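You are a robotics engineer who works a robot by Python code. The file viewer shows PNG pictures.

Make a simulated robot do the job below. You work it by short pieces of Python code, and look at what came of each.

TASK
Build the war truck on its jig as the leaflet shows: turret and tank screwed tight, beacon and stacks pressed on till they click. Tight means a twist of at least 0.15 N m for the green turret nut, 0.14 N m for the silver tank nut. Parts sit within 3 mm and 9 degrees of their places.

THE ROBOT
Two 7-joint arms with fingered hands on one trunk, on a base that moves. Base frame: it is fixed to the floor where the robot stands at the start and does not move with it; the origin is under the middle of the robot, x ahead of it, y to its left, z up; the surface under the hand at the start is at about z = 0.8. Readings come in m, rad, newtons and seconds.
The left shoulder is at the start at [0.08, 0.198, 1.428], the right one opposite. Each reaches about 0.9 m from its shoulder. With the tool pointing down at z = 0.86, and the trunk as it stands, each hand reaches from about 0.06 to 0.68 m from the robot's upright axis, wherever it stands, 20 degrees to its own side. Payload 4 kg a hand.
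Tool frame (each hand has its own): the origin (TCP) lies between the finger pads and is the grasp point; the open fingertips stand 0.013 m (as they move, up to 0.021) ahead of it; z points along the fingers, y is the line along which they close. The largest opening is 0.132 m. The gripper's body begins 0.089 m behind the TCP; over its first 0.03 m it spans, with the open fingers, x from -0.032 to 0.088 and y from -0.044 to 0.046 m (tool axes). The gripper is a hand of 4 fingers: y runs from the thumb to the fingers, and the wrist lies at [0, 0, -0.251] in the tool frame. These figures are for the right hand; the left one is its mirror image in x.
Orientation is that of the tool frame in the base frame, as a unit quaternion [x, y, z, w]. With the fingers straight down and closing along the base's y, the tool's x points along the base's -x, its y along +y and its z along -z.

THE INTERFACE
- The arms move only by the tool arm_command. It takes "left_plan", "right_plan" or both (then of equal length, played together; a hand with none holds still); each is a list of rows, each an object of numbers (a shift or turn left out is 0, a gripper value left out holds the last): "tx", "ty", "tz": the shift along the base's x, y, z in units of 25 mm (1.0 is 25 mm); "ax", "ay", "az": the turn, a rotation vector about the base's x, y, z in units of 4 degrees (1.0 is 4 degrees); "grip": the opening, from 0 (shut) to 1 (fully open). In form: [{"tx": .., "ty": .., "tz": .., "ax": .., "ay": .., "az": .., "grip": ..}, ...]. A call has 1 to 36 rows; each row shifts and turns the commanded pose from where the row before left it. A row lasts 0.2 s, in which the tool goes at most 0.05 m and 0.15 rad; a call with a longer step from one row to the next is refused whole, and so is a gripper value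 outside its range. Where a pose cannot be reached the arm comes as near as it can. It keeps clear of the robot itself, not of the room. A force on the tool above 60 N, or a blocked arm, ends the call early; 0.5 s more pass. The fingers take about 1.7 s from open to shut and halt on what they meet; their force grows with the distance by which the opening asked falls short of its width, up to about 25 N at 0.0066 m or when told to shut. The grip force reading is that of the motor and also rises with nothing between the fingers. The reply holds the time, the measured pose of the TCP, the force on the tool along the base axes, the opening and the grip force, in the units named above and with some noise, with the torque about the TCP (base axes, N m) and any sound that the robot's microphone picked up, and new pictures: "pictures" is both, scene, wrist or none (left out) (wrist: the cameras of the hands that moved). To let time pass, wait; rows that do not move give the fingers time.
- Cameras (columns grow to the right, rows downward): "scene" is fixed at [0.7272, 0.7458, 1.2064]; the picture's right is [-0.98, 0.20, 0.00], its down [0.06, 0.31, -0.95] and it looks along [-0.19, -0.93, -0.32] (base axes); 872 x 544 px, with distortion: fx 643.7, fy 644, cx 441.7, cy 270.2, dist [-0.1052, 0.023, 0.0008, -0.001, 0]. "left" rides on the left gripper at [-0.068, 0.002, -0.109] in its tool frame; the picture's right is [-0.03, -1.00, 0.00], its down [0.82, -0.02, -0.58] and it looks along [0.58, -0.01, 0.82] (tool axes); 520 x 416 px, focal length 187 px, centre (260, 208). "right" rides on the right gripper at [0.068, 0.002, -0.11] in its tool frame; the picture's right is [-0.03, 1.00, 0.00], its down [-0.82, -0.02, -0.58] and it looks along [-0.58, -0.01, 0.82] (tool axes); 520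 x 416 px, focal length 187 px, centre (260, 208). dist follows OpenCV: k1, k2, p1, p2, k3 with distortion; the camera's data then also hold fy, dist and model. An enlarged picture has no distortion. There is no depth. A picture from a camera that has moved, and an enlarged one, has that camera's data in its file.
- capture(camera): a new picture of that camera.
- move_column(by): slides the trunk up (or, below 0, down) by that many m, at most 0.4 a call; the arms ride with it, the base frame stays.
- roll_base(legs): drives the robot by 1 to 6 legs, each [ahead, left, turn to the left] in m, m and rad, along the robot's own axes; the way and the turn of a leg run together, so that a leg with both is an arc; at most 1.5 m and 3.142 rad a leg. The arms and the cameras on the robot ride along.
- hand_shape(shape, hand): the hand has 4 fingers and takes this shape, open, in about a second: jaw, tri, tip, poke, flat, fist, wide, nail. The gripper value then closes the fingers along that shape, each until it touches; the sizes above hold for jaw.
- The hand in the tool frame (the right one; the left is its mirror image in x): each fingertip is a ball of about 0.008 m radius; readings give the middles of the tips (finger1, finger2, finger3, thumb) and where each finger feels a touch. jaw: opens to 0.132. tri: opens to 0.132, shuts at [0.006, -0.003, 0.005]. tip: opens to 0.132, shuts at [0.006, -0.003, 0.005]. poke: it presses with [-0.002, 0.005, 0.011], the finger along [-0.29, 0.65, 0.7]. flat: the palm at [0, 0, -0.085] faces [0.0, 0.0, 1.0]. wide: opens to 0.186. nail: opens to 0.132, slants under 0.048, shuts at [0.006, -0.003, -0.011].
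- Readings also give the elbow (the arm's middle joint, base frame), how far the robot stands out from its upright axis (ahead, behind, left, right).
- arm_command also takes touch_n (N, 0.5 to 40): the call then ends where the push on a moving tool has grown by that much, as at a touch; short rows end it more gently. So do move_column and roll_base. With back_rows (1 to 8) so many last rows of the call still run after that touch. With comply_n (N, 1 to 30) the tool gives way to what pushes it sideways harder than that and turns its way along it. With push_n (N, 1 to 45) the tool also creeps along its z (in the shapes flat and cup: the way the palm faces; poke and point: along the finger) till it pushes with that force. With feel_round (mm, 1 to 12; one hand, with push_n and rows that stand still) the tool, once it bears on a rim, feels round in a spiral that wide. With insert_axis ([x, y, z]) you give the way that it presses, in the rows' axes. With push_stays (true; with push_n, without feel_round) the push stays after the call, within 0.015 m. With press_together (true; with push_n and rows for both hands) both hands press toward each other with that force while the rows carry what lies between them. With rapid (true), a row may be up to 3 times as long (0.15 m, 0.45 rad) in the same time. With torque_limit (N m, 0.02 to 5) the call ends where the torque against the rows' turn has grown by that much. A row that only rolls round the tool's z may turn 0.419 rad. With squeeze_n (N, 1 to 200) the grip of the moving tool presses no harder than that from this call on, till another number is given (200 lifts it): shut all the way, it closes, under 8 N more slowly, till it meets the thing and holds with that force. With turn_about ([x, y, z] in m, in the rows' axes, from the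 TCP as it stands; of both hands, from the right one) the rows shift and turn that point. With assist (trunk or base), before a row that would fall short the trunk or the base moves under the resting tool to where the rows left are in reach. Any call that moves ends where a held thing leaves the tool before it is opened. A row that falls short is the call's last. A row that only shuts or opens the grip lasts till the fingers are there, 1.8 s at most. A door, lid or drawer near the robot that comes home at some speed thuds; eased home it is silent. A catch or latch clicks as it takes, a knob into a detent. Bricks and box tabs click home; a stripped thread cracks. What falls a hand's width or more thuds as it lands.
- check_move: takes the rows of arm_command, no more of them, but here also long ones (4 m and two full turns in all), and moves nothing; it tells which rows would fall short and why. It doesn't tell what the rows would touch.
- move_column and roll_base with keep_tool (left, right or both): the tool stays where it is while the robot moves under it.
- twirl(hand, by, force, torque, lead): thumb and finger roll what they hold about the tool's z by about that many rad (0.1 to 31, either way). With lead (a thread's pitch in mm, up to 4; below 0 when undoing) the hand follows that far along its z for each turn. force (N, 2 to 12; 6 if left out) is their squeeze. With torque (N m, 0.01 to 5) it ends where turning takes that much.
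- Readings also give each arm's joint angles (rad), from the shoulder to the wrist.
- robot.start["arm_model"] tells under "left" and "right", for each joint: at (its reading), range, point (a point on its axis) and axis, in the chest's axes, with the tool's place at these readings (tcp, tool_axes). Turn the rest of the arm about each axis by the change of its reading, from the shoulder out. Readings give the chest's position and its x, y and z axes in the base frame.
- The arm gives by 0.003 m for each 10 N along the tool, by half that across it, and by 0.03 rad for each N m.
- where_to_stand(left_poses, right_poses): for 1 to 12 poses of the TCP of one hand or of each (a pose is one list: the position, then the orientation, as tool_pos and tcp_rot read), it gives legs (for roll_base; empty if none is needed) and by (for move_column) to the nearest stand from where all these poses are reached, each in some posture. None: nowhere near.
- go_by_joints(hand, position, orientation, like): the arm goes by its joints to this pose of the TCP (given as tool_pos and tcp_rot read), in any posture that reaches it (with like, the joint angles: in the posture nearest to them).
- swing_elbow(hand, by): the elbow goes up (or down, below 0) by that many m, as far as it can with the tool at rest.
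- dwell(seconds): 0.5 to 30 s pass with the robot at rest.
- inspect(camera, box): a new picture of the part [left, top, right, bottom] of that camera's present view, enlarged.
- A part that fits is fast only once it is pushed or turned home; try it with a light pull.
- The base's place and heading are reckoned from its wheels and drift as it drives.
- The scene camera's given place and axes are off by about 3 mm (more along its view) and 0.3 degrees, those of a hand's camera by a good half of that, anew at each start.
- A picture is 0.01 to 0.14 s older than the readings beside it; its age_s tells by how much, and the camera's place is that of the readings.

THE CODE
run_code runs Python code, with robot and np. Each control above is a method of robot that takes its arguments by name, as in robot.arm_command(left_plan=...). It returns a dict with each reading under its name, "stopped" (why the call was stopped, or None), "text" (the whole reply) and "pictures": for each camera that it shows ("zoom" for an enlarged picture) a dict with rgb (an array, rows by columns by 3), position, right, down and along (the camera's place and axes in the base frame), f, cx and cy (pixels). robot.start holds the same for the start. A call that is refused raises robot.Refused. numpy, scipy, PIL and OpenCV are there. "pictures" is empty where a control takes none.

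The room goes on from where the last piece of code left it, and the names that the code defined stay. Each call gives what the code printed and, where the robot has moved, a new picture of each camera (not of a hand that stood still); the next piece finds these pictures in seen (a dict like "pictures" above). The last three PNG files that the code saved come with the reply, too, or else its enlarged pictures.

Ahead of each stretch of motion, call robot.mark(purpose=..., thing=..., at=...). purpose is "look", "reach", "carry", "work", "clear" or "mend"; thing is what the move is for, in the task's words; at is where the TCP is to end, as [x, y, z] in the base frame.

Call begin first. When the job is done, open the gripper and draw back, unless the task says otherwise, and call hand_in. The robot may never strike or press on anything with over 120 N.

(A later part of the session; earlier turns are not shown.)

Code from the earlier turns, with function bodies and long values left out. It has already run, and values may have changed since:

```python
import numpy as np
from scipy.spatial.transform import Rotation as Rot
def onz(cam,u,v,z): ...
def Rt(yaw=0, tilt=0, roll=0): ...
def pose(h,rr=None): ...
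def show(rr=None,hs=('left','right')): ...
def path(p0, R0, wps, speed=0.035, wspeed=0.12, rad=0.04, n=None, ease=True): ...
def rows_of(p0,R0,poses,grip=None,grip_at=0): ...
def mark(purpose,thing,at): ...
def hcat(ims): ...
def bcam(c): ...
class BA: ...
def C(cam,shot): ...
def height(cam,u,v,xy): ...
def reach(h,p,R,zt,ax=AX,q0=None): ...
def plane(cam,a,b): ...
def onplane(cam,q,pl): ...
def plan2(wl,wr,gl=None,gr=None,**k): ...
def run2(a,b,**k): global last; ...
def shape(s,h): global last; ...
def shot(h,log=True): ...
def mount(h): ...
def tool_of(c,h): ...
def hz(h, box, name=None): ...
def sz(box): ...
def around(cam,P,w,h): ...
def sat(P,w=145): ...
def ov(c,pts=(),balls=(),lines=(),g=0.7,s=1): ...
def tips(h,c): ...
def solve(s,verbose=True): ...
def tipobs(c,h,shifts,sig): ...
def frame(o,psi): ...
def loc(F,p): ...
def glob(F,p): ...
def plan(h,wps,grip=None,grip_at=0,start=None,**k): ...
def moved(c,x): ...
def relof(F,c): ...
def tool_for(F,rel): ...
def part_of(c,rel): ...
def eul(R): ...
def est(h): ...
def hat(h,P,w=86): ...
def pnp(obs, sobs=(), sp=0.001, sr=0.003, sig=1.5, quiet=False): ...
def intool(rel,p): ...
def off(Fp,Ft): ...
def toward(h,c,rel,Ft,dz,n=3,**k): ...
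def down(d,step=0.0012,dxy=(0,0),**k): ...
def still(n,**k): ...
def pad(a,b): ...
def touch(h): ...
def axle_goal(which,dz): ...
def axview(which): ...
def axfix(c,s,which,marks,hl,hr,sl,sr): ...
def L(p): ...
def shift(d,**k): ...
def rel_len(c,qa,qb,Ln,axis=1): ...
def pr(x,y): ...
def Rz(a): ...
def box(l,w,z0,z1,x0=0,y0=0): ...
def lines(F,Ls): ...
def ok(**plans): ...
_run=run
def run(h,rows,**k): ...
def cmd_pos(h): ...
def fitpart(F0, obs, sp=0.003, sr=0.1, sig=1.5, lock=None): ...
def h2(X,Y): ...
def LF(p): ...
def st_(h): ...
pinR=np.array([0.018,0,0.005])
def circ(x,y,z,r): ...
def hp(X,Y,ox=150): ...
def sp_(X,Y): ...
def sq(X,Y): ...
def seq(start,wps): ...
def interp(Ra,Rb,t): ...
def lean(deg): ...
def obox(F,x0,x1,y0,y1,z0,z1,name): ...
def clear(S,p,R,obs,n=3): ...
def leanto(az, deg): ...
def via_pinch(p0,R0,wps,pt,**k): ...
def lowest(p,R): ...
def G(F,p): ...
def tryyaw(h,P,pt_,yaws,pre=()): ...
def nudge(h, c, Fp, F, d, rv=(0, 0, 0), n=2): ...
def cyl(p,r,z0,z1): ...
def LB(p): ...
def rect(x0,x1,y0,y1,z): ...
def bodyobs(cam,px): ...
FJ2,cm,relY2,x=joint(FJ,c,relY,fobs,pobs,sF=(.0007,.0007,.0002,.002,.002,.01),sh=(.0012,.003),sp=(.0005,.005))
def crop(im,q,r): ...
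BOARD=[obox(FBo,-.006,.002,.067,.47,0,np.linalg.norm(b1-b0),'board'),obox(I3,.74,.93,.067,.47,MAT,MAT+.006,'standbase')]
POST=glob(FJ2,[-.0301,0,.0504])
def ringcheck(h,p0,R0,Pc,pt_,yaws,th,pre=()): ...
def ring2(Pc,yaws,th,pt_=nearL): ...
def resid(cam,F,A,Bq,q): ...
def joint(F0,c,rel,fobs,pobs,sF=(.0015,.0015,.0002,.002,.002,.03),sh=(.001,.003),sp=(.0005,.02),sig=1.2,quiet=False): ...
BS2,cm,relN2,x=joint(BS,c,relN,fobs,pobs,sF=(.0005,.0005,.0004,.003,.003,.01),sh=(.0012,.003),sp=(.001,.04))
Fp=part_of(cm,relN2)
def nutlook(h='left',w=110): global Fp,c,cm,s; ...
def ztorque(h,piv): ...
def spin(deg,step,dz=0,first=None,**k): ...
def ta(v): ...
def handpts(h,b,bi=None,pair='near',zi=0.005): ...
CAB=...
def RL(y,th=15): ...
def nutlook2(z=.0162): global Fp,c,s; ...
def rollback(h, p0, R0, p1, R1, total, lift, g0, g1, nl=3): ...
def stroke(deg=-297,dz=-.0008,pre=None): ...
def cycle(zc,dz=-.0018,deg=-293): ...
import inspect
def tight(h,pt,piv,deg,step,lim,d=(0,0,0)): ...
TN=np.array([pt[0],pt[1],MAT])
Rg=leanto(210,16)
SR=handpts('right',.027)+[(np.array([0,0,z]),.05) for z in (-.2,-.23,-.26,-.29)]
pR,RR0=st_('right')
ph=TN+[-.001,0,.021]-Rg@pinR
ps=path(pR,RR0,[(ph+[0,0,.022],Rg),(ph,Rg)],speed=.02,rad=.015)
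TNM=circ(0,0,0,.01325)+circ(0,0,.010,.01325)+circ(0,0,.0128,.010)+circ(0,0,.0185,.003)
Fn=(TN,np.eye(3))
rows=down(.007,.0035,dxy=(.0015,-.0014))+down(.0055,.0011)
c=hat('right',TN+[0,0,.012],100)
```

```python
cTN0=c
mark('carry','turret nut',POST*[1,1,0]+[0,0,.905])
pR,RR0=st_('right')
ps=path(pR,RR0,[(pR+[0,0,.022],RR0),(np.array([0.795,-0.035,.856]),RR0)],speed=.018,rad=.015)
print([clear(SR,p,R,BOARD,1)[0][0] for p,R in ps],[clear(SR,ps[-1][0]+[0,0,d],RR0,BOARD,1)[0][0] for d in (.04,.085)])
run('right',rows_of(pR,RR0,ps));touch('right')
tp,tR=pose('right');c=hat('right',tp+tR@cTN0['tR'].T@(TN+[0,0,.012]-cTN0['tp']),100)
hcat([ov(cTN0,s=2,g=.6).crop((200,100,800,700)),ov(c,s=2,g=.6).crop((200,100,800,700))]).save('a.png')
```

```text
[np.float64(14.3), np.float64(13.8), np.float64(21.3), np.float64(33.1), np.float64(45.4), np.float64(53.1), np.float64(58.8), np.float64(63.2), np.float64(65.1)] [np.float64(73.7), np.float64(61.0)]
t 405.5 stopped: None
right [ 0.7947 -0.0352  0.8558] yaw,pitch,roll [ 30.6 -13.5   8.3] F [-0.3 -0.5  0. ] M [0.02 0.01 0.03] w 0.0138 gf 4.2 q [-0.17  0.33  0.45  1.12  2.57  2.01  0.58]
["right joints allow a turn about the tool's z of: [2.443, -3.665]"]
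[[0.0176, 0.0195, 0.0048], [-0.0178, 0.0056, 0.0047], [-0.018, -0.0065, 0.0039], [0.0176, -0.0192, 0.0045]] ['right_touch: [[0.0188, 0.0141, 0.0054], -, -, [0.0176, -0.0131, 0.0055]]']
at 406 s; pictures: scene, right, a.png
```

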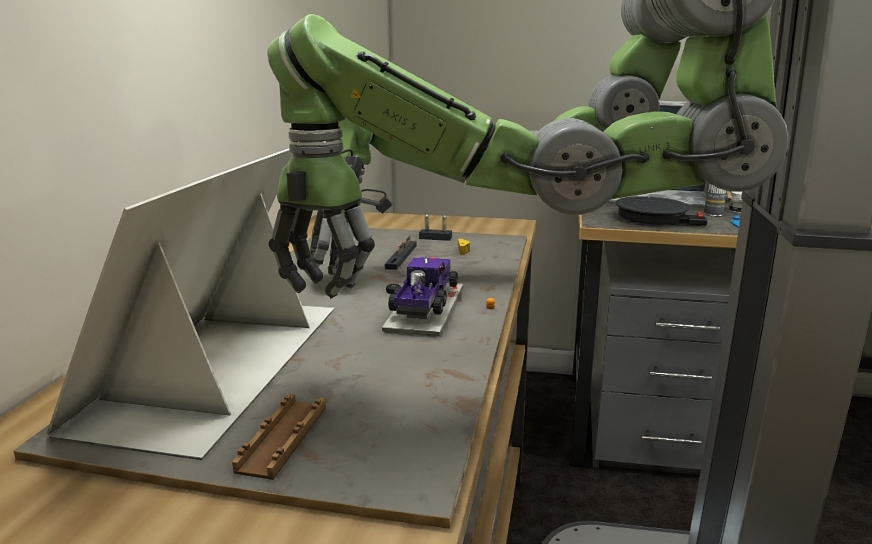

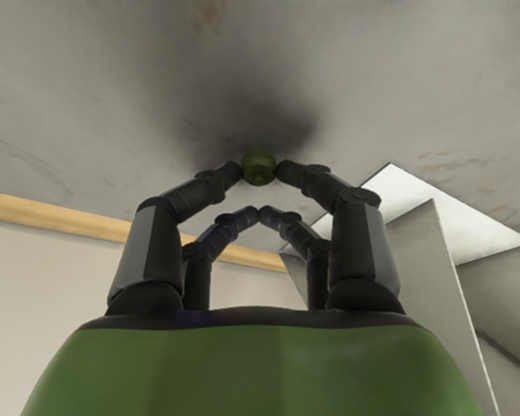

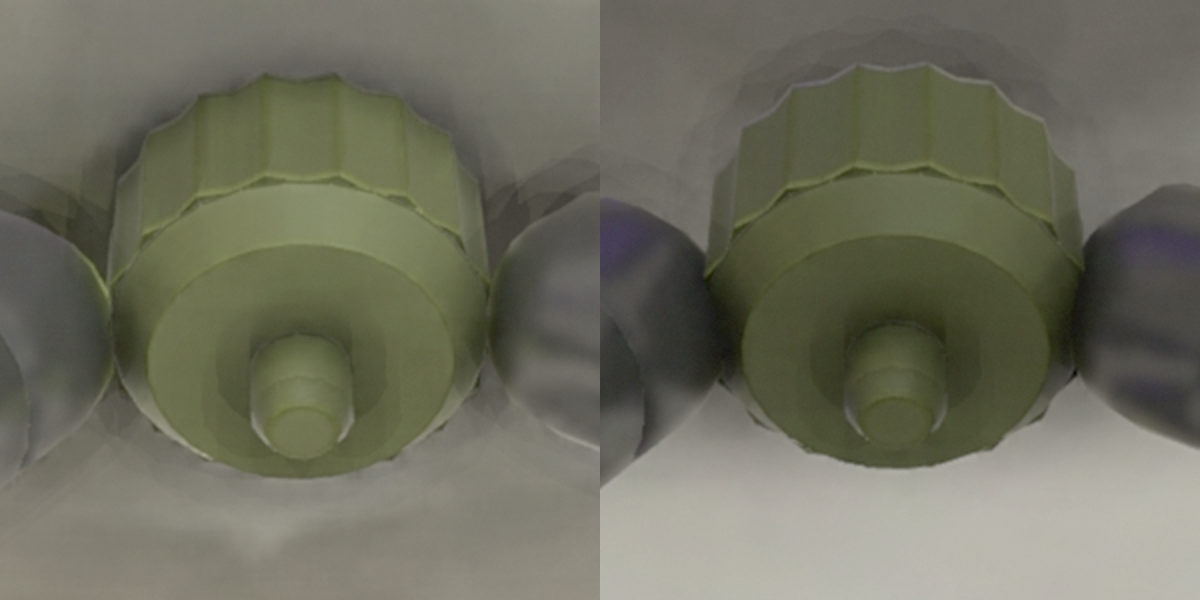

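```python
s=sat(glob(FJ2,[-.0301,0,.045]),48)
ov(s,s=2,g=.8,pts=[glob(FJ2,[-.0301,0,z]) for z in (.0504,.0444)]).save('a.png')
last=robot.move_column(by=0.07);show();touch('right')
pR,RR0=st_('right')
Rp=Rz(180)@Rt(0,16)
print(POST)
```

```text
t 406.9 stopped: None
left [0.6587 0.2994 1.0212] yaw,pitch,roll [-102.5   -0.1    0.2] F [0.4 0.2 0.2] M [0.   0.   0.01] w 0.0298 gf 0.1 q [ 0.14 -0.22  1.39  0.89  1.84  2.87  1.47]
right [ 0.7942 -0.0346  0.9247] yaw,pitch,roll [ 30.6 -13.5   8.3] F [ 0.5 -0.3 -0.4] M [ 0.    0.   -0.01] w 0.0138 gf 4.3 q [-0.17  0.32  0.47  1.11  2.57  2.01  0.58]
[[0.0176, 0.0195, 0.0048], [-0.0178, 0.0056, 0.0047], [-0.018, -0.0065, 0.0039], [0.0176, -0.0192, 0.0045]] ['right_touch: [[0.019, 0.0145, 0.0042], -, -, [0.0181, -0.012, 0.005]]']
[0.5972 0.0339 0.8962]
at 407 s; pictures: scene, right, left, a.png
```

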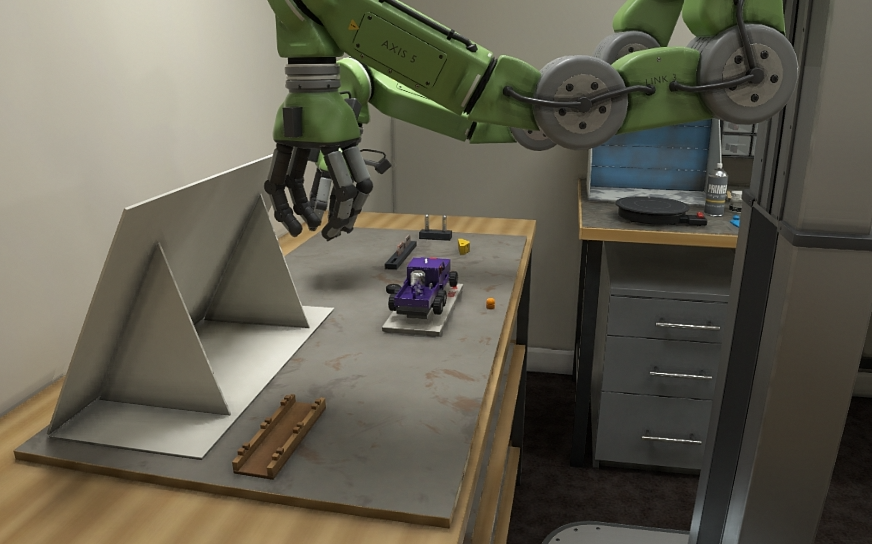

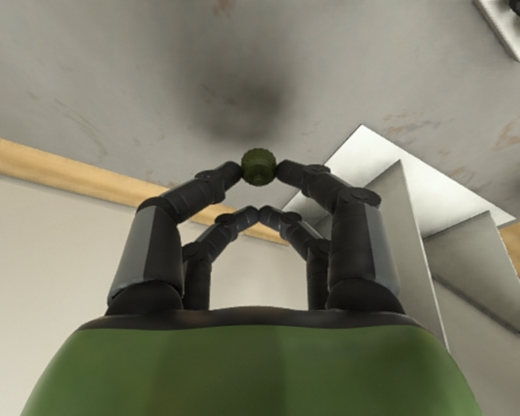

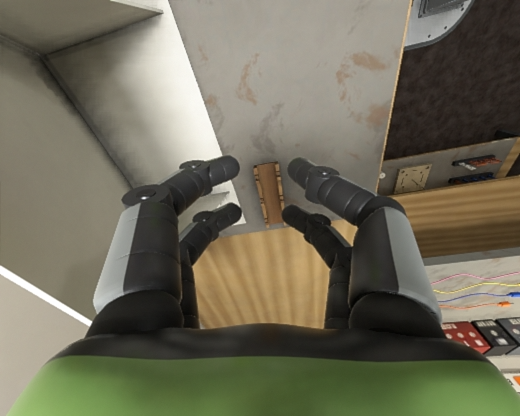

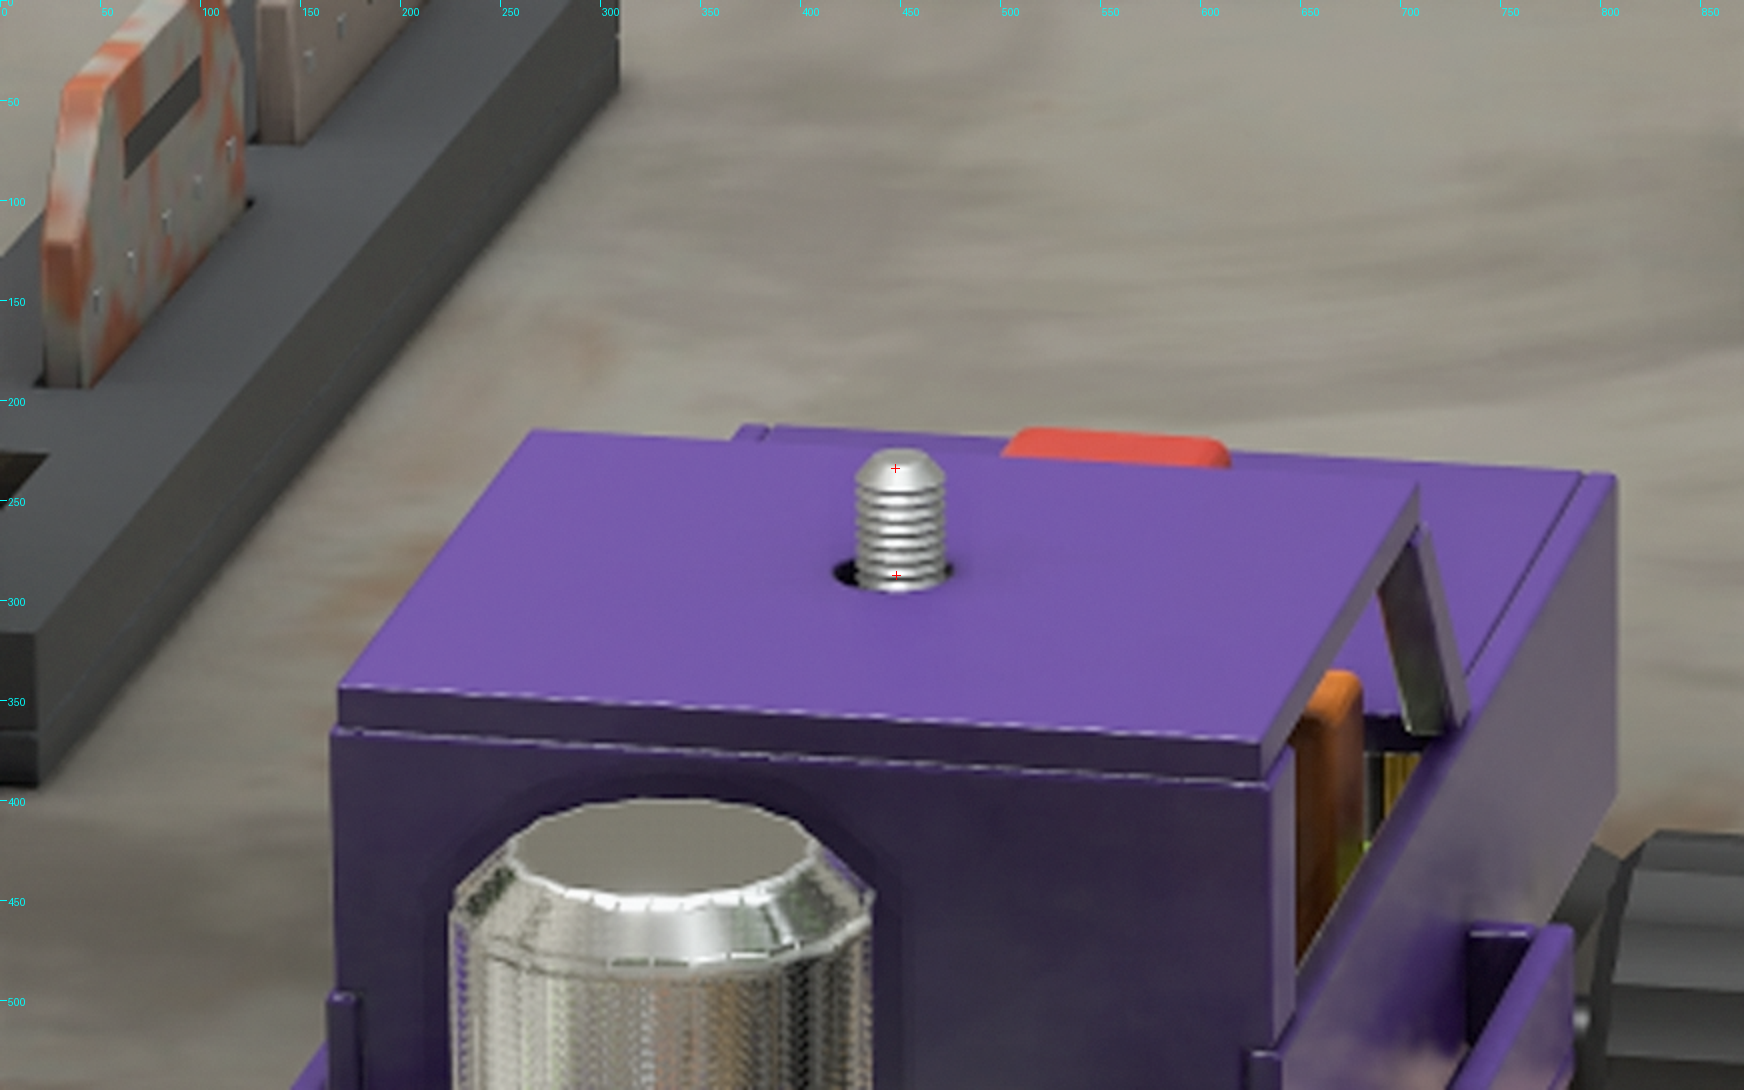

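```python
relN=(cTN0['tR'].T@(TN+[0.0004,-0.0009,0]-cTN0['tp']),cTN0['tR'].T)   # nut foot in tool frame
print((relN[0]*1000).round(1))
Rlev=cTN0['tR']                       # tool orientation in which the nut is level
Rp=Rz(130)@Rlev
foot=np.array([POST[0]-.001,POST[1],.9145])
n=19;w=np.ones(n);w[0]=w[-1]=.35;w[1]=w[-2]=.75;w=np.cumsum(w)/w.sum()
f0=pR+RR0@relN[0];ps=[]
for t in w:
    R=Rz(130*t)@(Rot.from_rotvec(Rot.from_matrix(Rlev@RR0.T).as_rotvec()*t).as_matrix()@RR0)
    f=f0+(foot-f0)*t+np.array([0,-.015,.012])*np.sin(np.pi*t);ps.append((f-R@relN[0],R))
print([float(clear(SR,p,R,BOARD+CAB,1)[0][0]) for p,R in ps])
run('right',rows_of(pR,RR0,ps)+[{},{}]);touch('right')
TNM=circ(0,0,0,.0126)+circ(0,0,.0102,.0126)+circ(0,0,.0128,.010)+circ(0,0,.0187,.002)
def tnlook(w=130,ws=48,zs=.052):
    global c,s,Fp
    c=hat('right',glob(FJ2,[-.0301,0,.05]),w);Fp=part_of(c,relN);s=sat(glob(FJ2,[-.0301,0,zs]),ws)
    L=lines(Fp,TNM)+lines(BS2,rect(-.0238,.0208,-.0249,.0249,.0366))+lines(FJ2,circ(-.0301,0,.0511,.0012)+circ(-.0301,0,.0444,.0024))
    hcat([ov(c,s=2,g=.7,lines=L),ov(s,s=2,g=.7,lines=L).crop((400,0,1350,1090))]).save('a.png')
    print('foot in FJ',(loc(FJ2,Fp[0])*1000).round(1),'axis',Fp[1][:,2].round(3))
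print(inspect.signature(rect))
tnlook(zs=.058)
```

```text
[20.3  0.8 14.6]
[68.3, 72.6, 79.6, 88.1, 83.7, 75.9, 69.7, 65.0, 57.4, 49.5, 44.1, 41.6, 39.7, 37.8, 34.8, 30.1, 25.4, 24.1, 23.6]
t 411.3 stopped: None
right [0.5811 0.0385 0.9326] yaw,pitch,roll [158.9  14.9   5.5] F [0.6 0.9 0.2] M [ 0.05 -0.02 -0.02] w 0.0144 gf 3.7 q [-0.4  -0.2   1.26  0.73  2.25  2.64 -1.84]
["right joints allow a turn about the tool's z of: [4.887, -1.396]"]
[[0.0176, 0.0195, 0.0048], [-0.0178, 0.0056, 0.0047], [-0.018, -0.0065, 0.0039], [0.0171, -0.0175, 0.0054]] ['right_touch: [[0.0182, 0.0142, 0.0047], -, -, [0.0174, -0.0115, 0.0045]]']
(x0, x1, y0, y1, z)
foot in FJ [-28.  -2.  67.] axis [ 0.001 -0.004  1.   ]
at 411 s; pictures: scene, right, a.png
```

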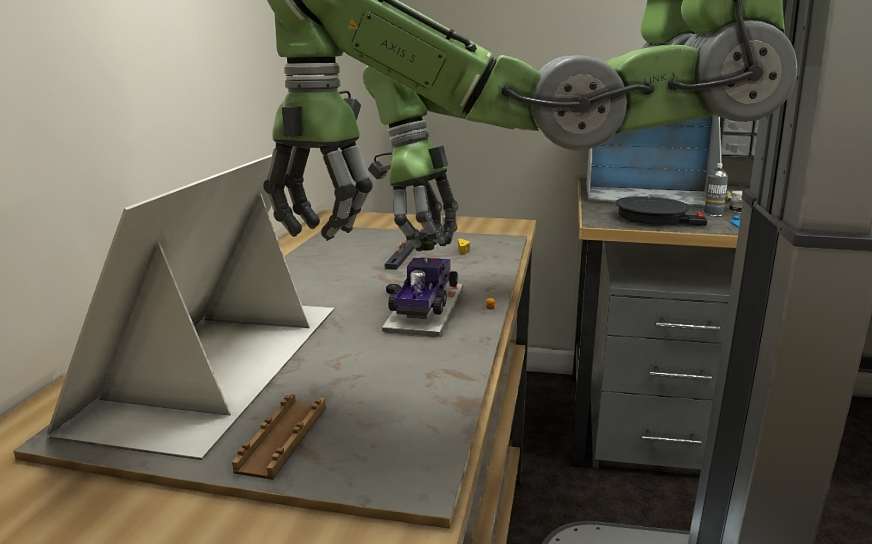

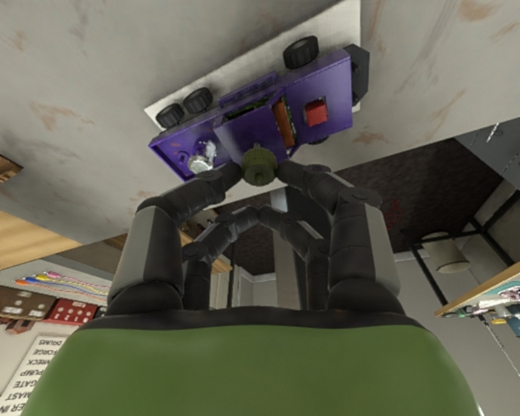

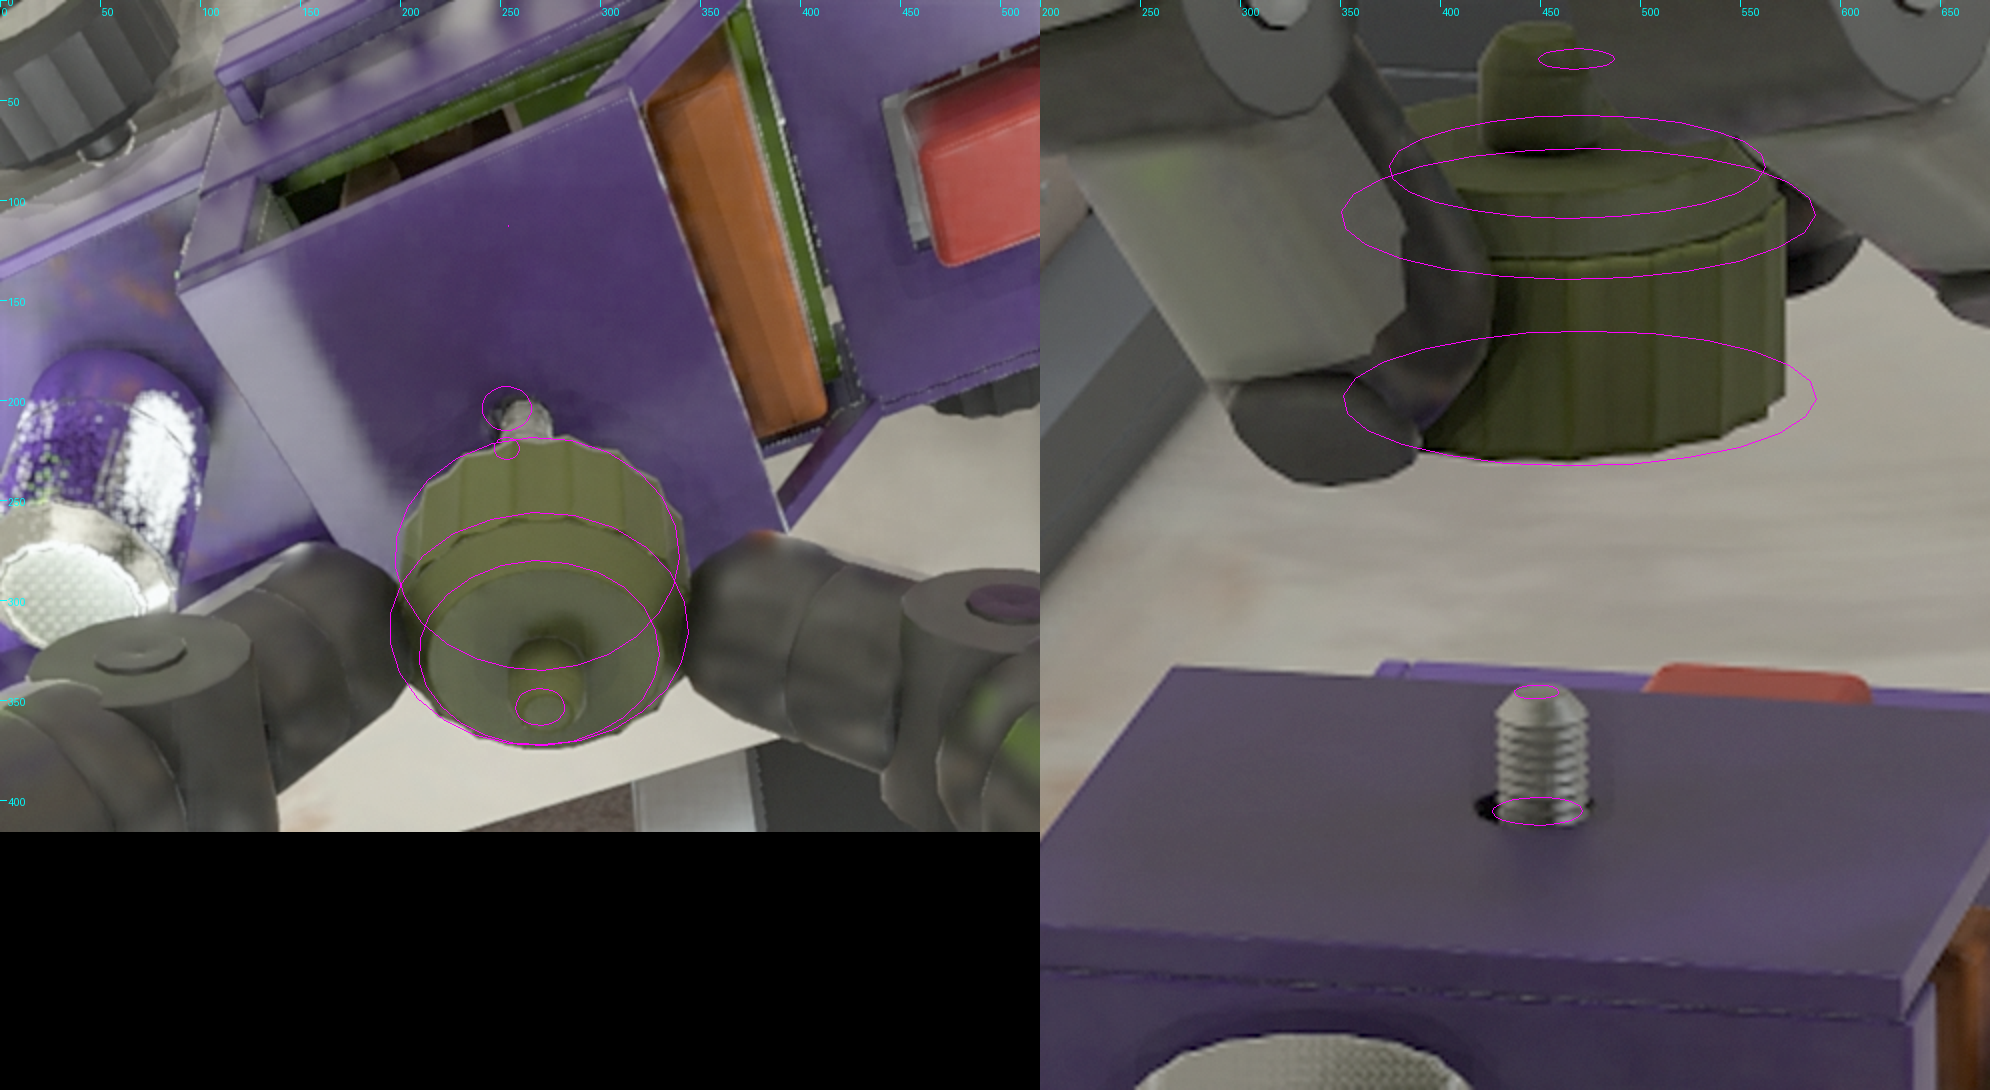

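```python
ZR=glob(FJ2,[-.03,0,.0444])[2]
cP1=c;K1=np.array([onz(c,x/2,y/2,ZR) for x,y in[(183,293),(632,95),(790,535),(526,418)]]);print((K1*1000).round(1))
TNM=circ(0,0,0,.0127)+circ(0,0,.011,.0127)+circ(0,0,.0135,.010)+circ(0,0,.0202,.002)
relN=(relN[0]+np.array([0,.0003,0]),relN[1])
def tnlook(w=130,ws=48,zs=.052):
    global c,s,Fp
    c=hat('right',glob(FJ2,[-.0301,0,.05]),w);Fp=part_of(c,relN);s=sat(glob(FJ2,[-.0301,0,zs]),ws)
    L=lines(Fp,TNM)+lines(FJ2,circ(-.0301,0,.0511,.0012)+circ(-.0301,0,.0444,.0024))
    hcat([ov(c,s=2,g=.7,lines=L,pts=K1),ov(s,s=2,g=.7,lines=L).crop((400,0,1350,1090))]).save('a.png')
    print('foot in FJ',(loc(FJ2,Fp[0])*1000).round(1),'axis',Fp[1][:,2].round(3))
run('right',down(.013,.0045,dxy=(-.0002,.0011))+[{},{}])
tnlook(zs=.056)
```

```text
[[619.4  56.5 890.2]
 [620.   12.9 890.2]
 [572.1  12.1 890.2]
 [595.6  32.5 890.2]]
t 412.5 stopped: None
right [0.5812 0.0406 0.921 ] yaw,pitch,roll [158.9  14.9   5.3] F [ 0.3  0.  -0.4] M [ 0.04 -0.04  0.03] w 0.0144 gf 3.9 q [-0.41 -0.18  1.2   0.76  2.29  2.6  -1.8 ]
["right joints allow a turn about the tool's z of: [4.887, -1.396]"]
foot in FJ [-30.1  -2.   55.9] axis [ 0.001 -0.002  1.   ]
at 413 s; pictures: scene, right, a.png
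```

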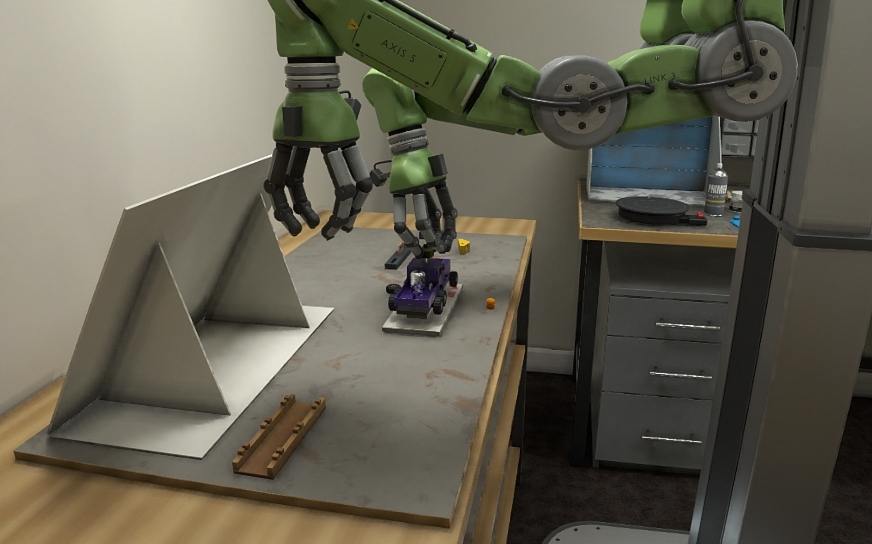

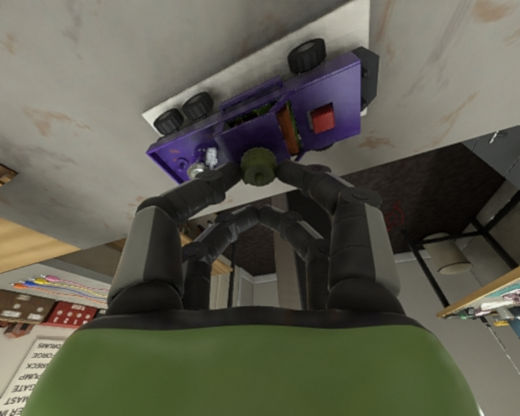

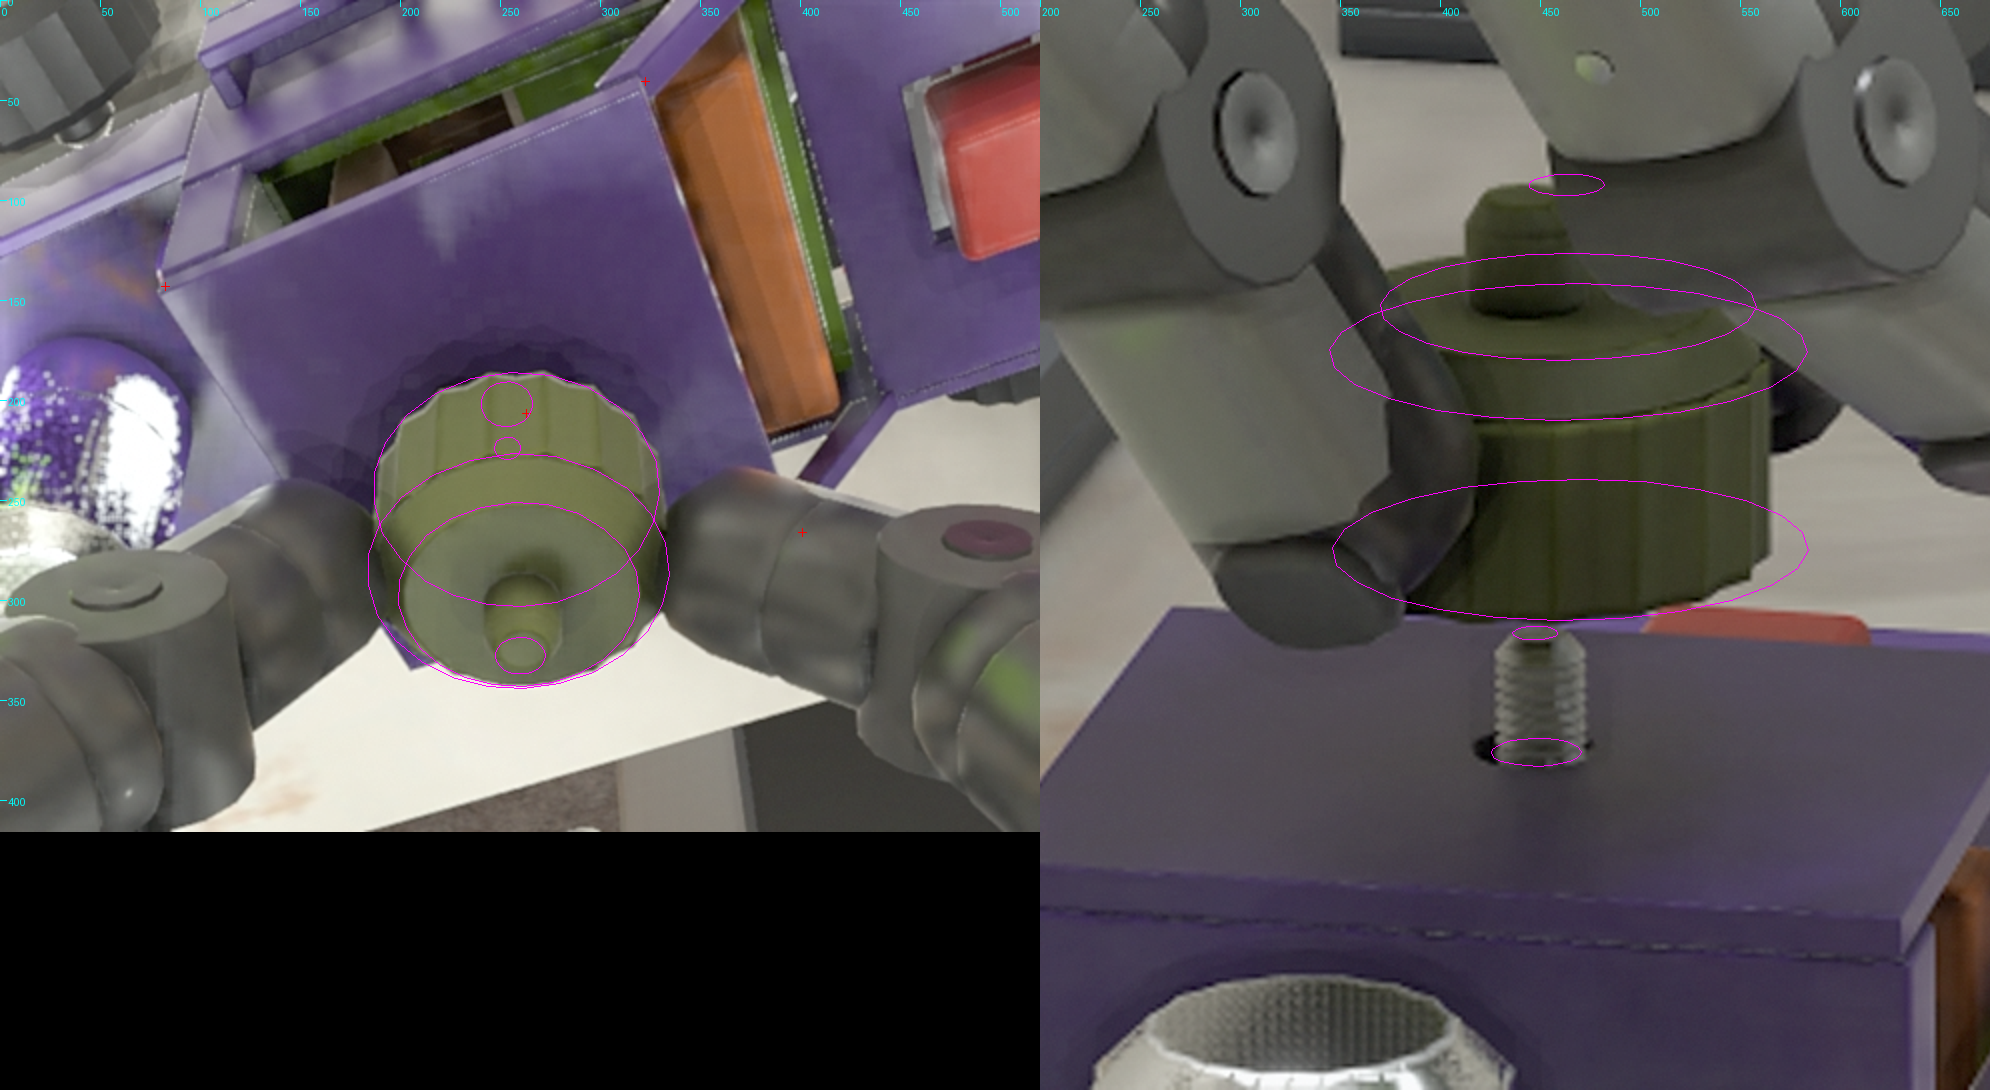

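```python
run('right',down(.009,.0012,dxy=(-.0005,-.0005)),touch_n=2.5);touch('right')
tnlook(zs=.054)
```

```text
t 415.5 stopped: stopped in row 8 (right hand): the force on the tool changed by as much as was asked; the commanded pose now lies on the row's line, as far along as the tool got
right [0.5813 0.0394 0.9131] yaw,pitch,roll [158.8  14.9   5.5] F [-0.6  0.4  0.3] M [ 0.04 -0.02 -0.03] w 0.015 gf 5.6 q [-0.4  -0.18  1.17  0.77  2.31  2.57 -1.78]
["right joints allow a turn about the tool's z of: [4.887, -1.396]", "stopped in row 8 (right hand): the force on the tool changed by as much as was asked; the commanded pose now lies on the row's line, as far along as the tool got"]
[[0.0176, 0.0195, 0.0048], [-0.0178, 0.0056, 0.0047], [-0.018, -0.0065, 0.0039], [0.0171, -0.0175, 0.0054]] ['right_touch: [[0.0189, 0.0141, 0.0038], -, -, [0.0184, -0.012, 0.005]]']
foot in FJ [-28.5  -1.6  47.3] axis [ 0.    -0.004  1.   ]
at 416 s; pictures: scene, right, a.png
```

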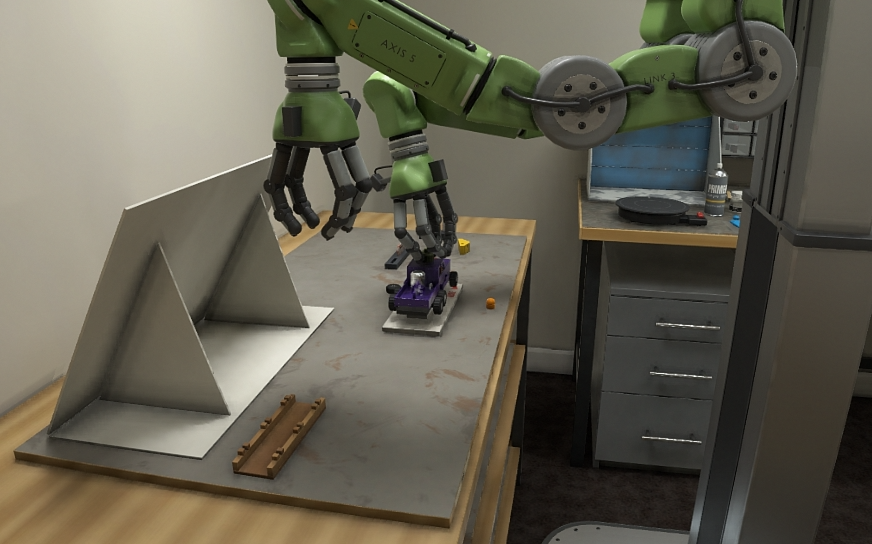

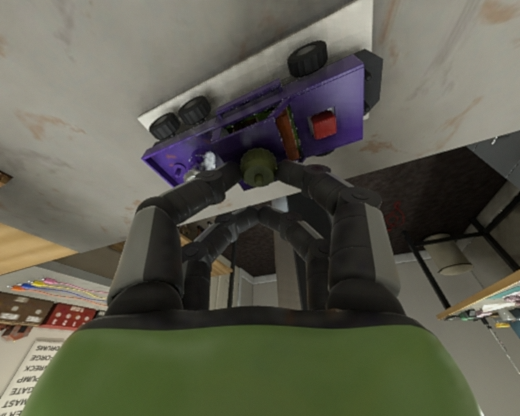

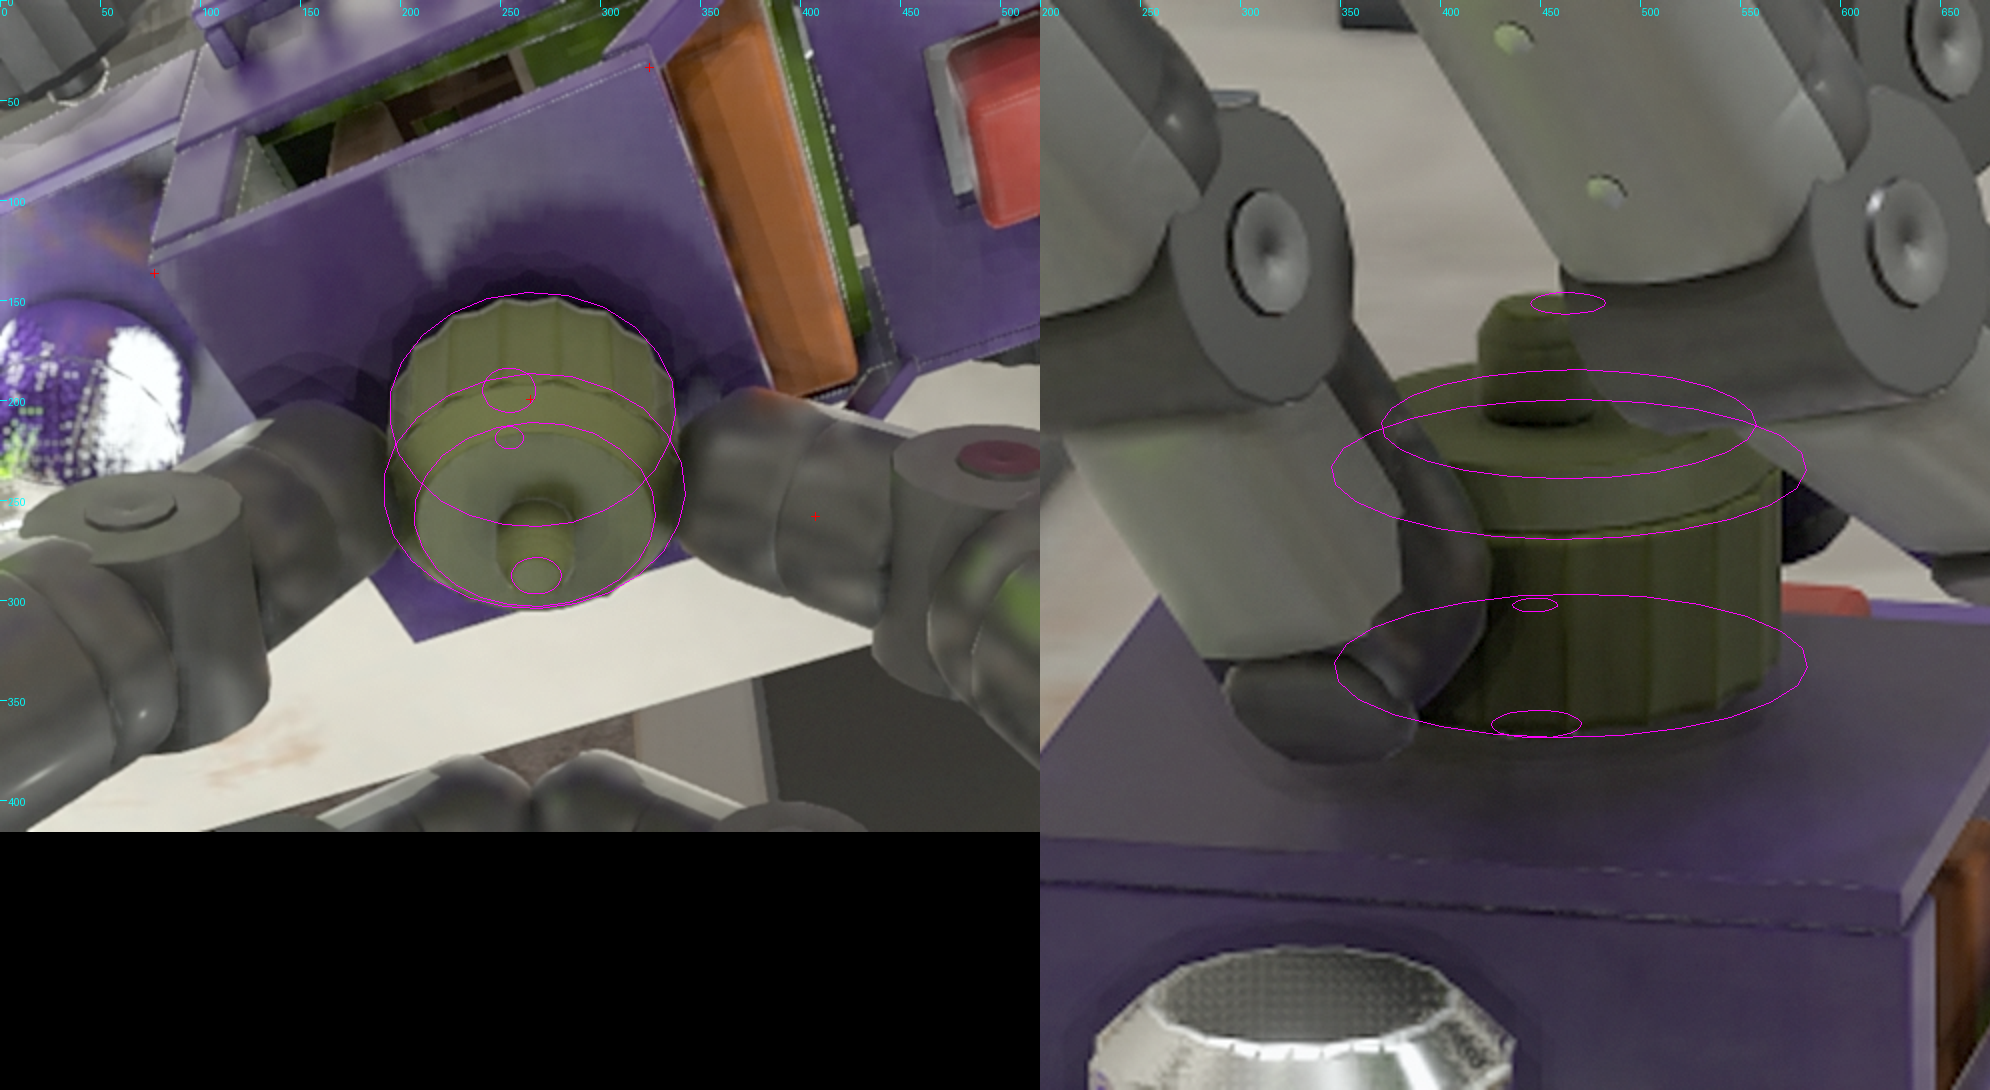

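```python
mark('work','turret nut',pose('right')[0])
offv=est('right')[1]@relN[0];rows=spin(-255,8.3,dz=-.0006);rows[0]['tz']-=.0005/.025
t=robot.check_move(right_plan=rows,turn_about=ta(offv))['text'];print(len(rows),t[:200]);assert t.startswith('every')
_run('right',rows,turn_about=ta(offv),torque_limit=0.2,touch_n=10);touch('right');print('torque',round(ztorque('right',POST),3))
tnlook(zs=.054)
```

```text
32 every row is in reach
right fingertips at the last pose, as now bent (base frame): [[0.579, -0.208, 0.903], [0.551, -0.231, 0.914], [0.54, -0.226, 0.914], [0.547, -0.19, 0.903]]
t 422.4 stopped: None
right [0.5921 0.0187 0.9145] yaw,pitch,roll [-95.3   1.5 -15.8] F [-0.2  0.  -0.7] M [-0.01 -0.04  0.03] w 0.0147 gf 4.2 q [-0.6  -0.06  0.79  1.16  1.58  2.88  2.43]
["right joints allow a turn about the tool's z of: [0.524, -6.109]"]
[[0.0181, 0.0205, 0.0046], [-0.0178, 0.0056, 0.0047], [-0.018, -0.0065, 0.0039], [0.0171, -0.0175, 0.0054]] ['right_touch: [[0.0174, 0.0139, 0.0051], -, -, [0.0189, -0.012, 0.0047]]']
torque 0.027
foot in FJ [-30.2  -0.9  48.4] axis [0.006 0.001 1.   ]
at 422 s; pictures: scene, right, a.png
```

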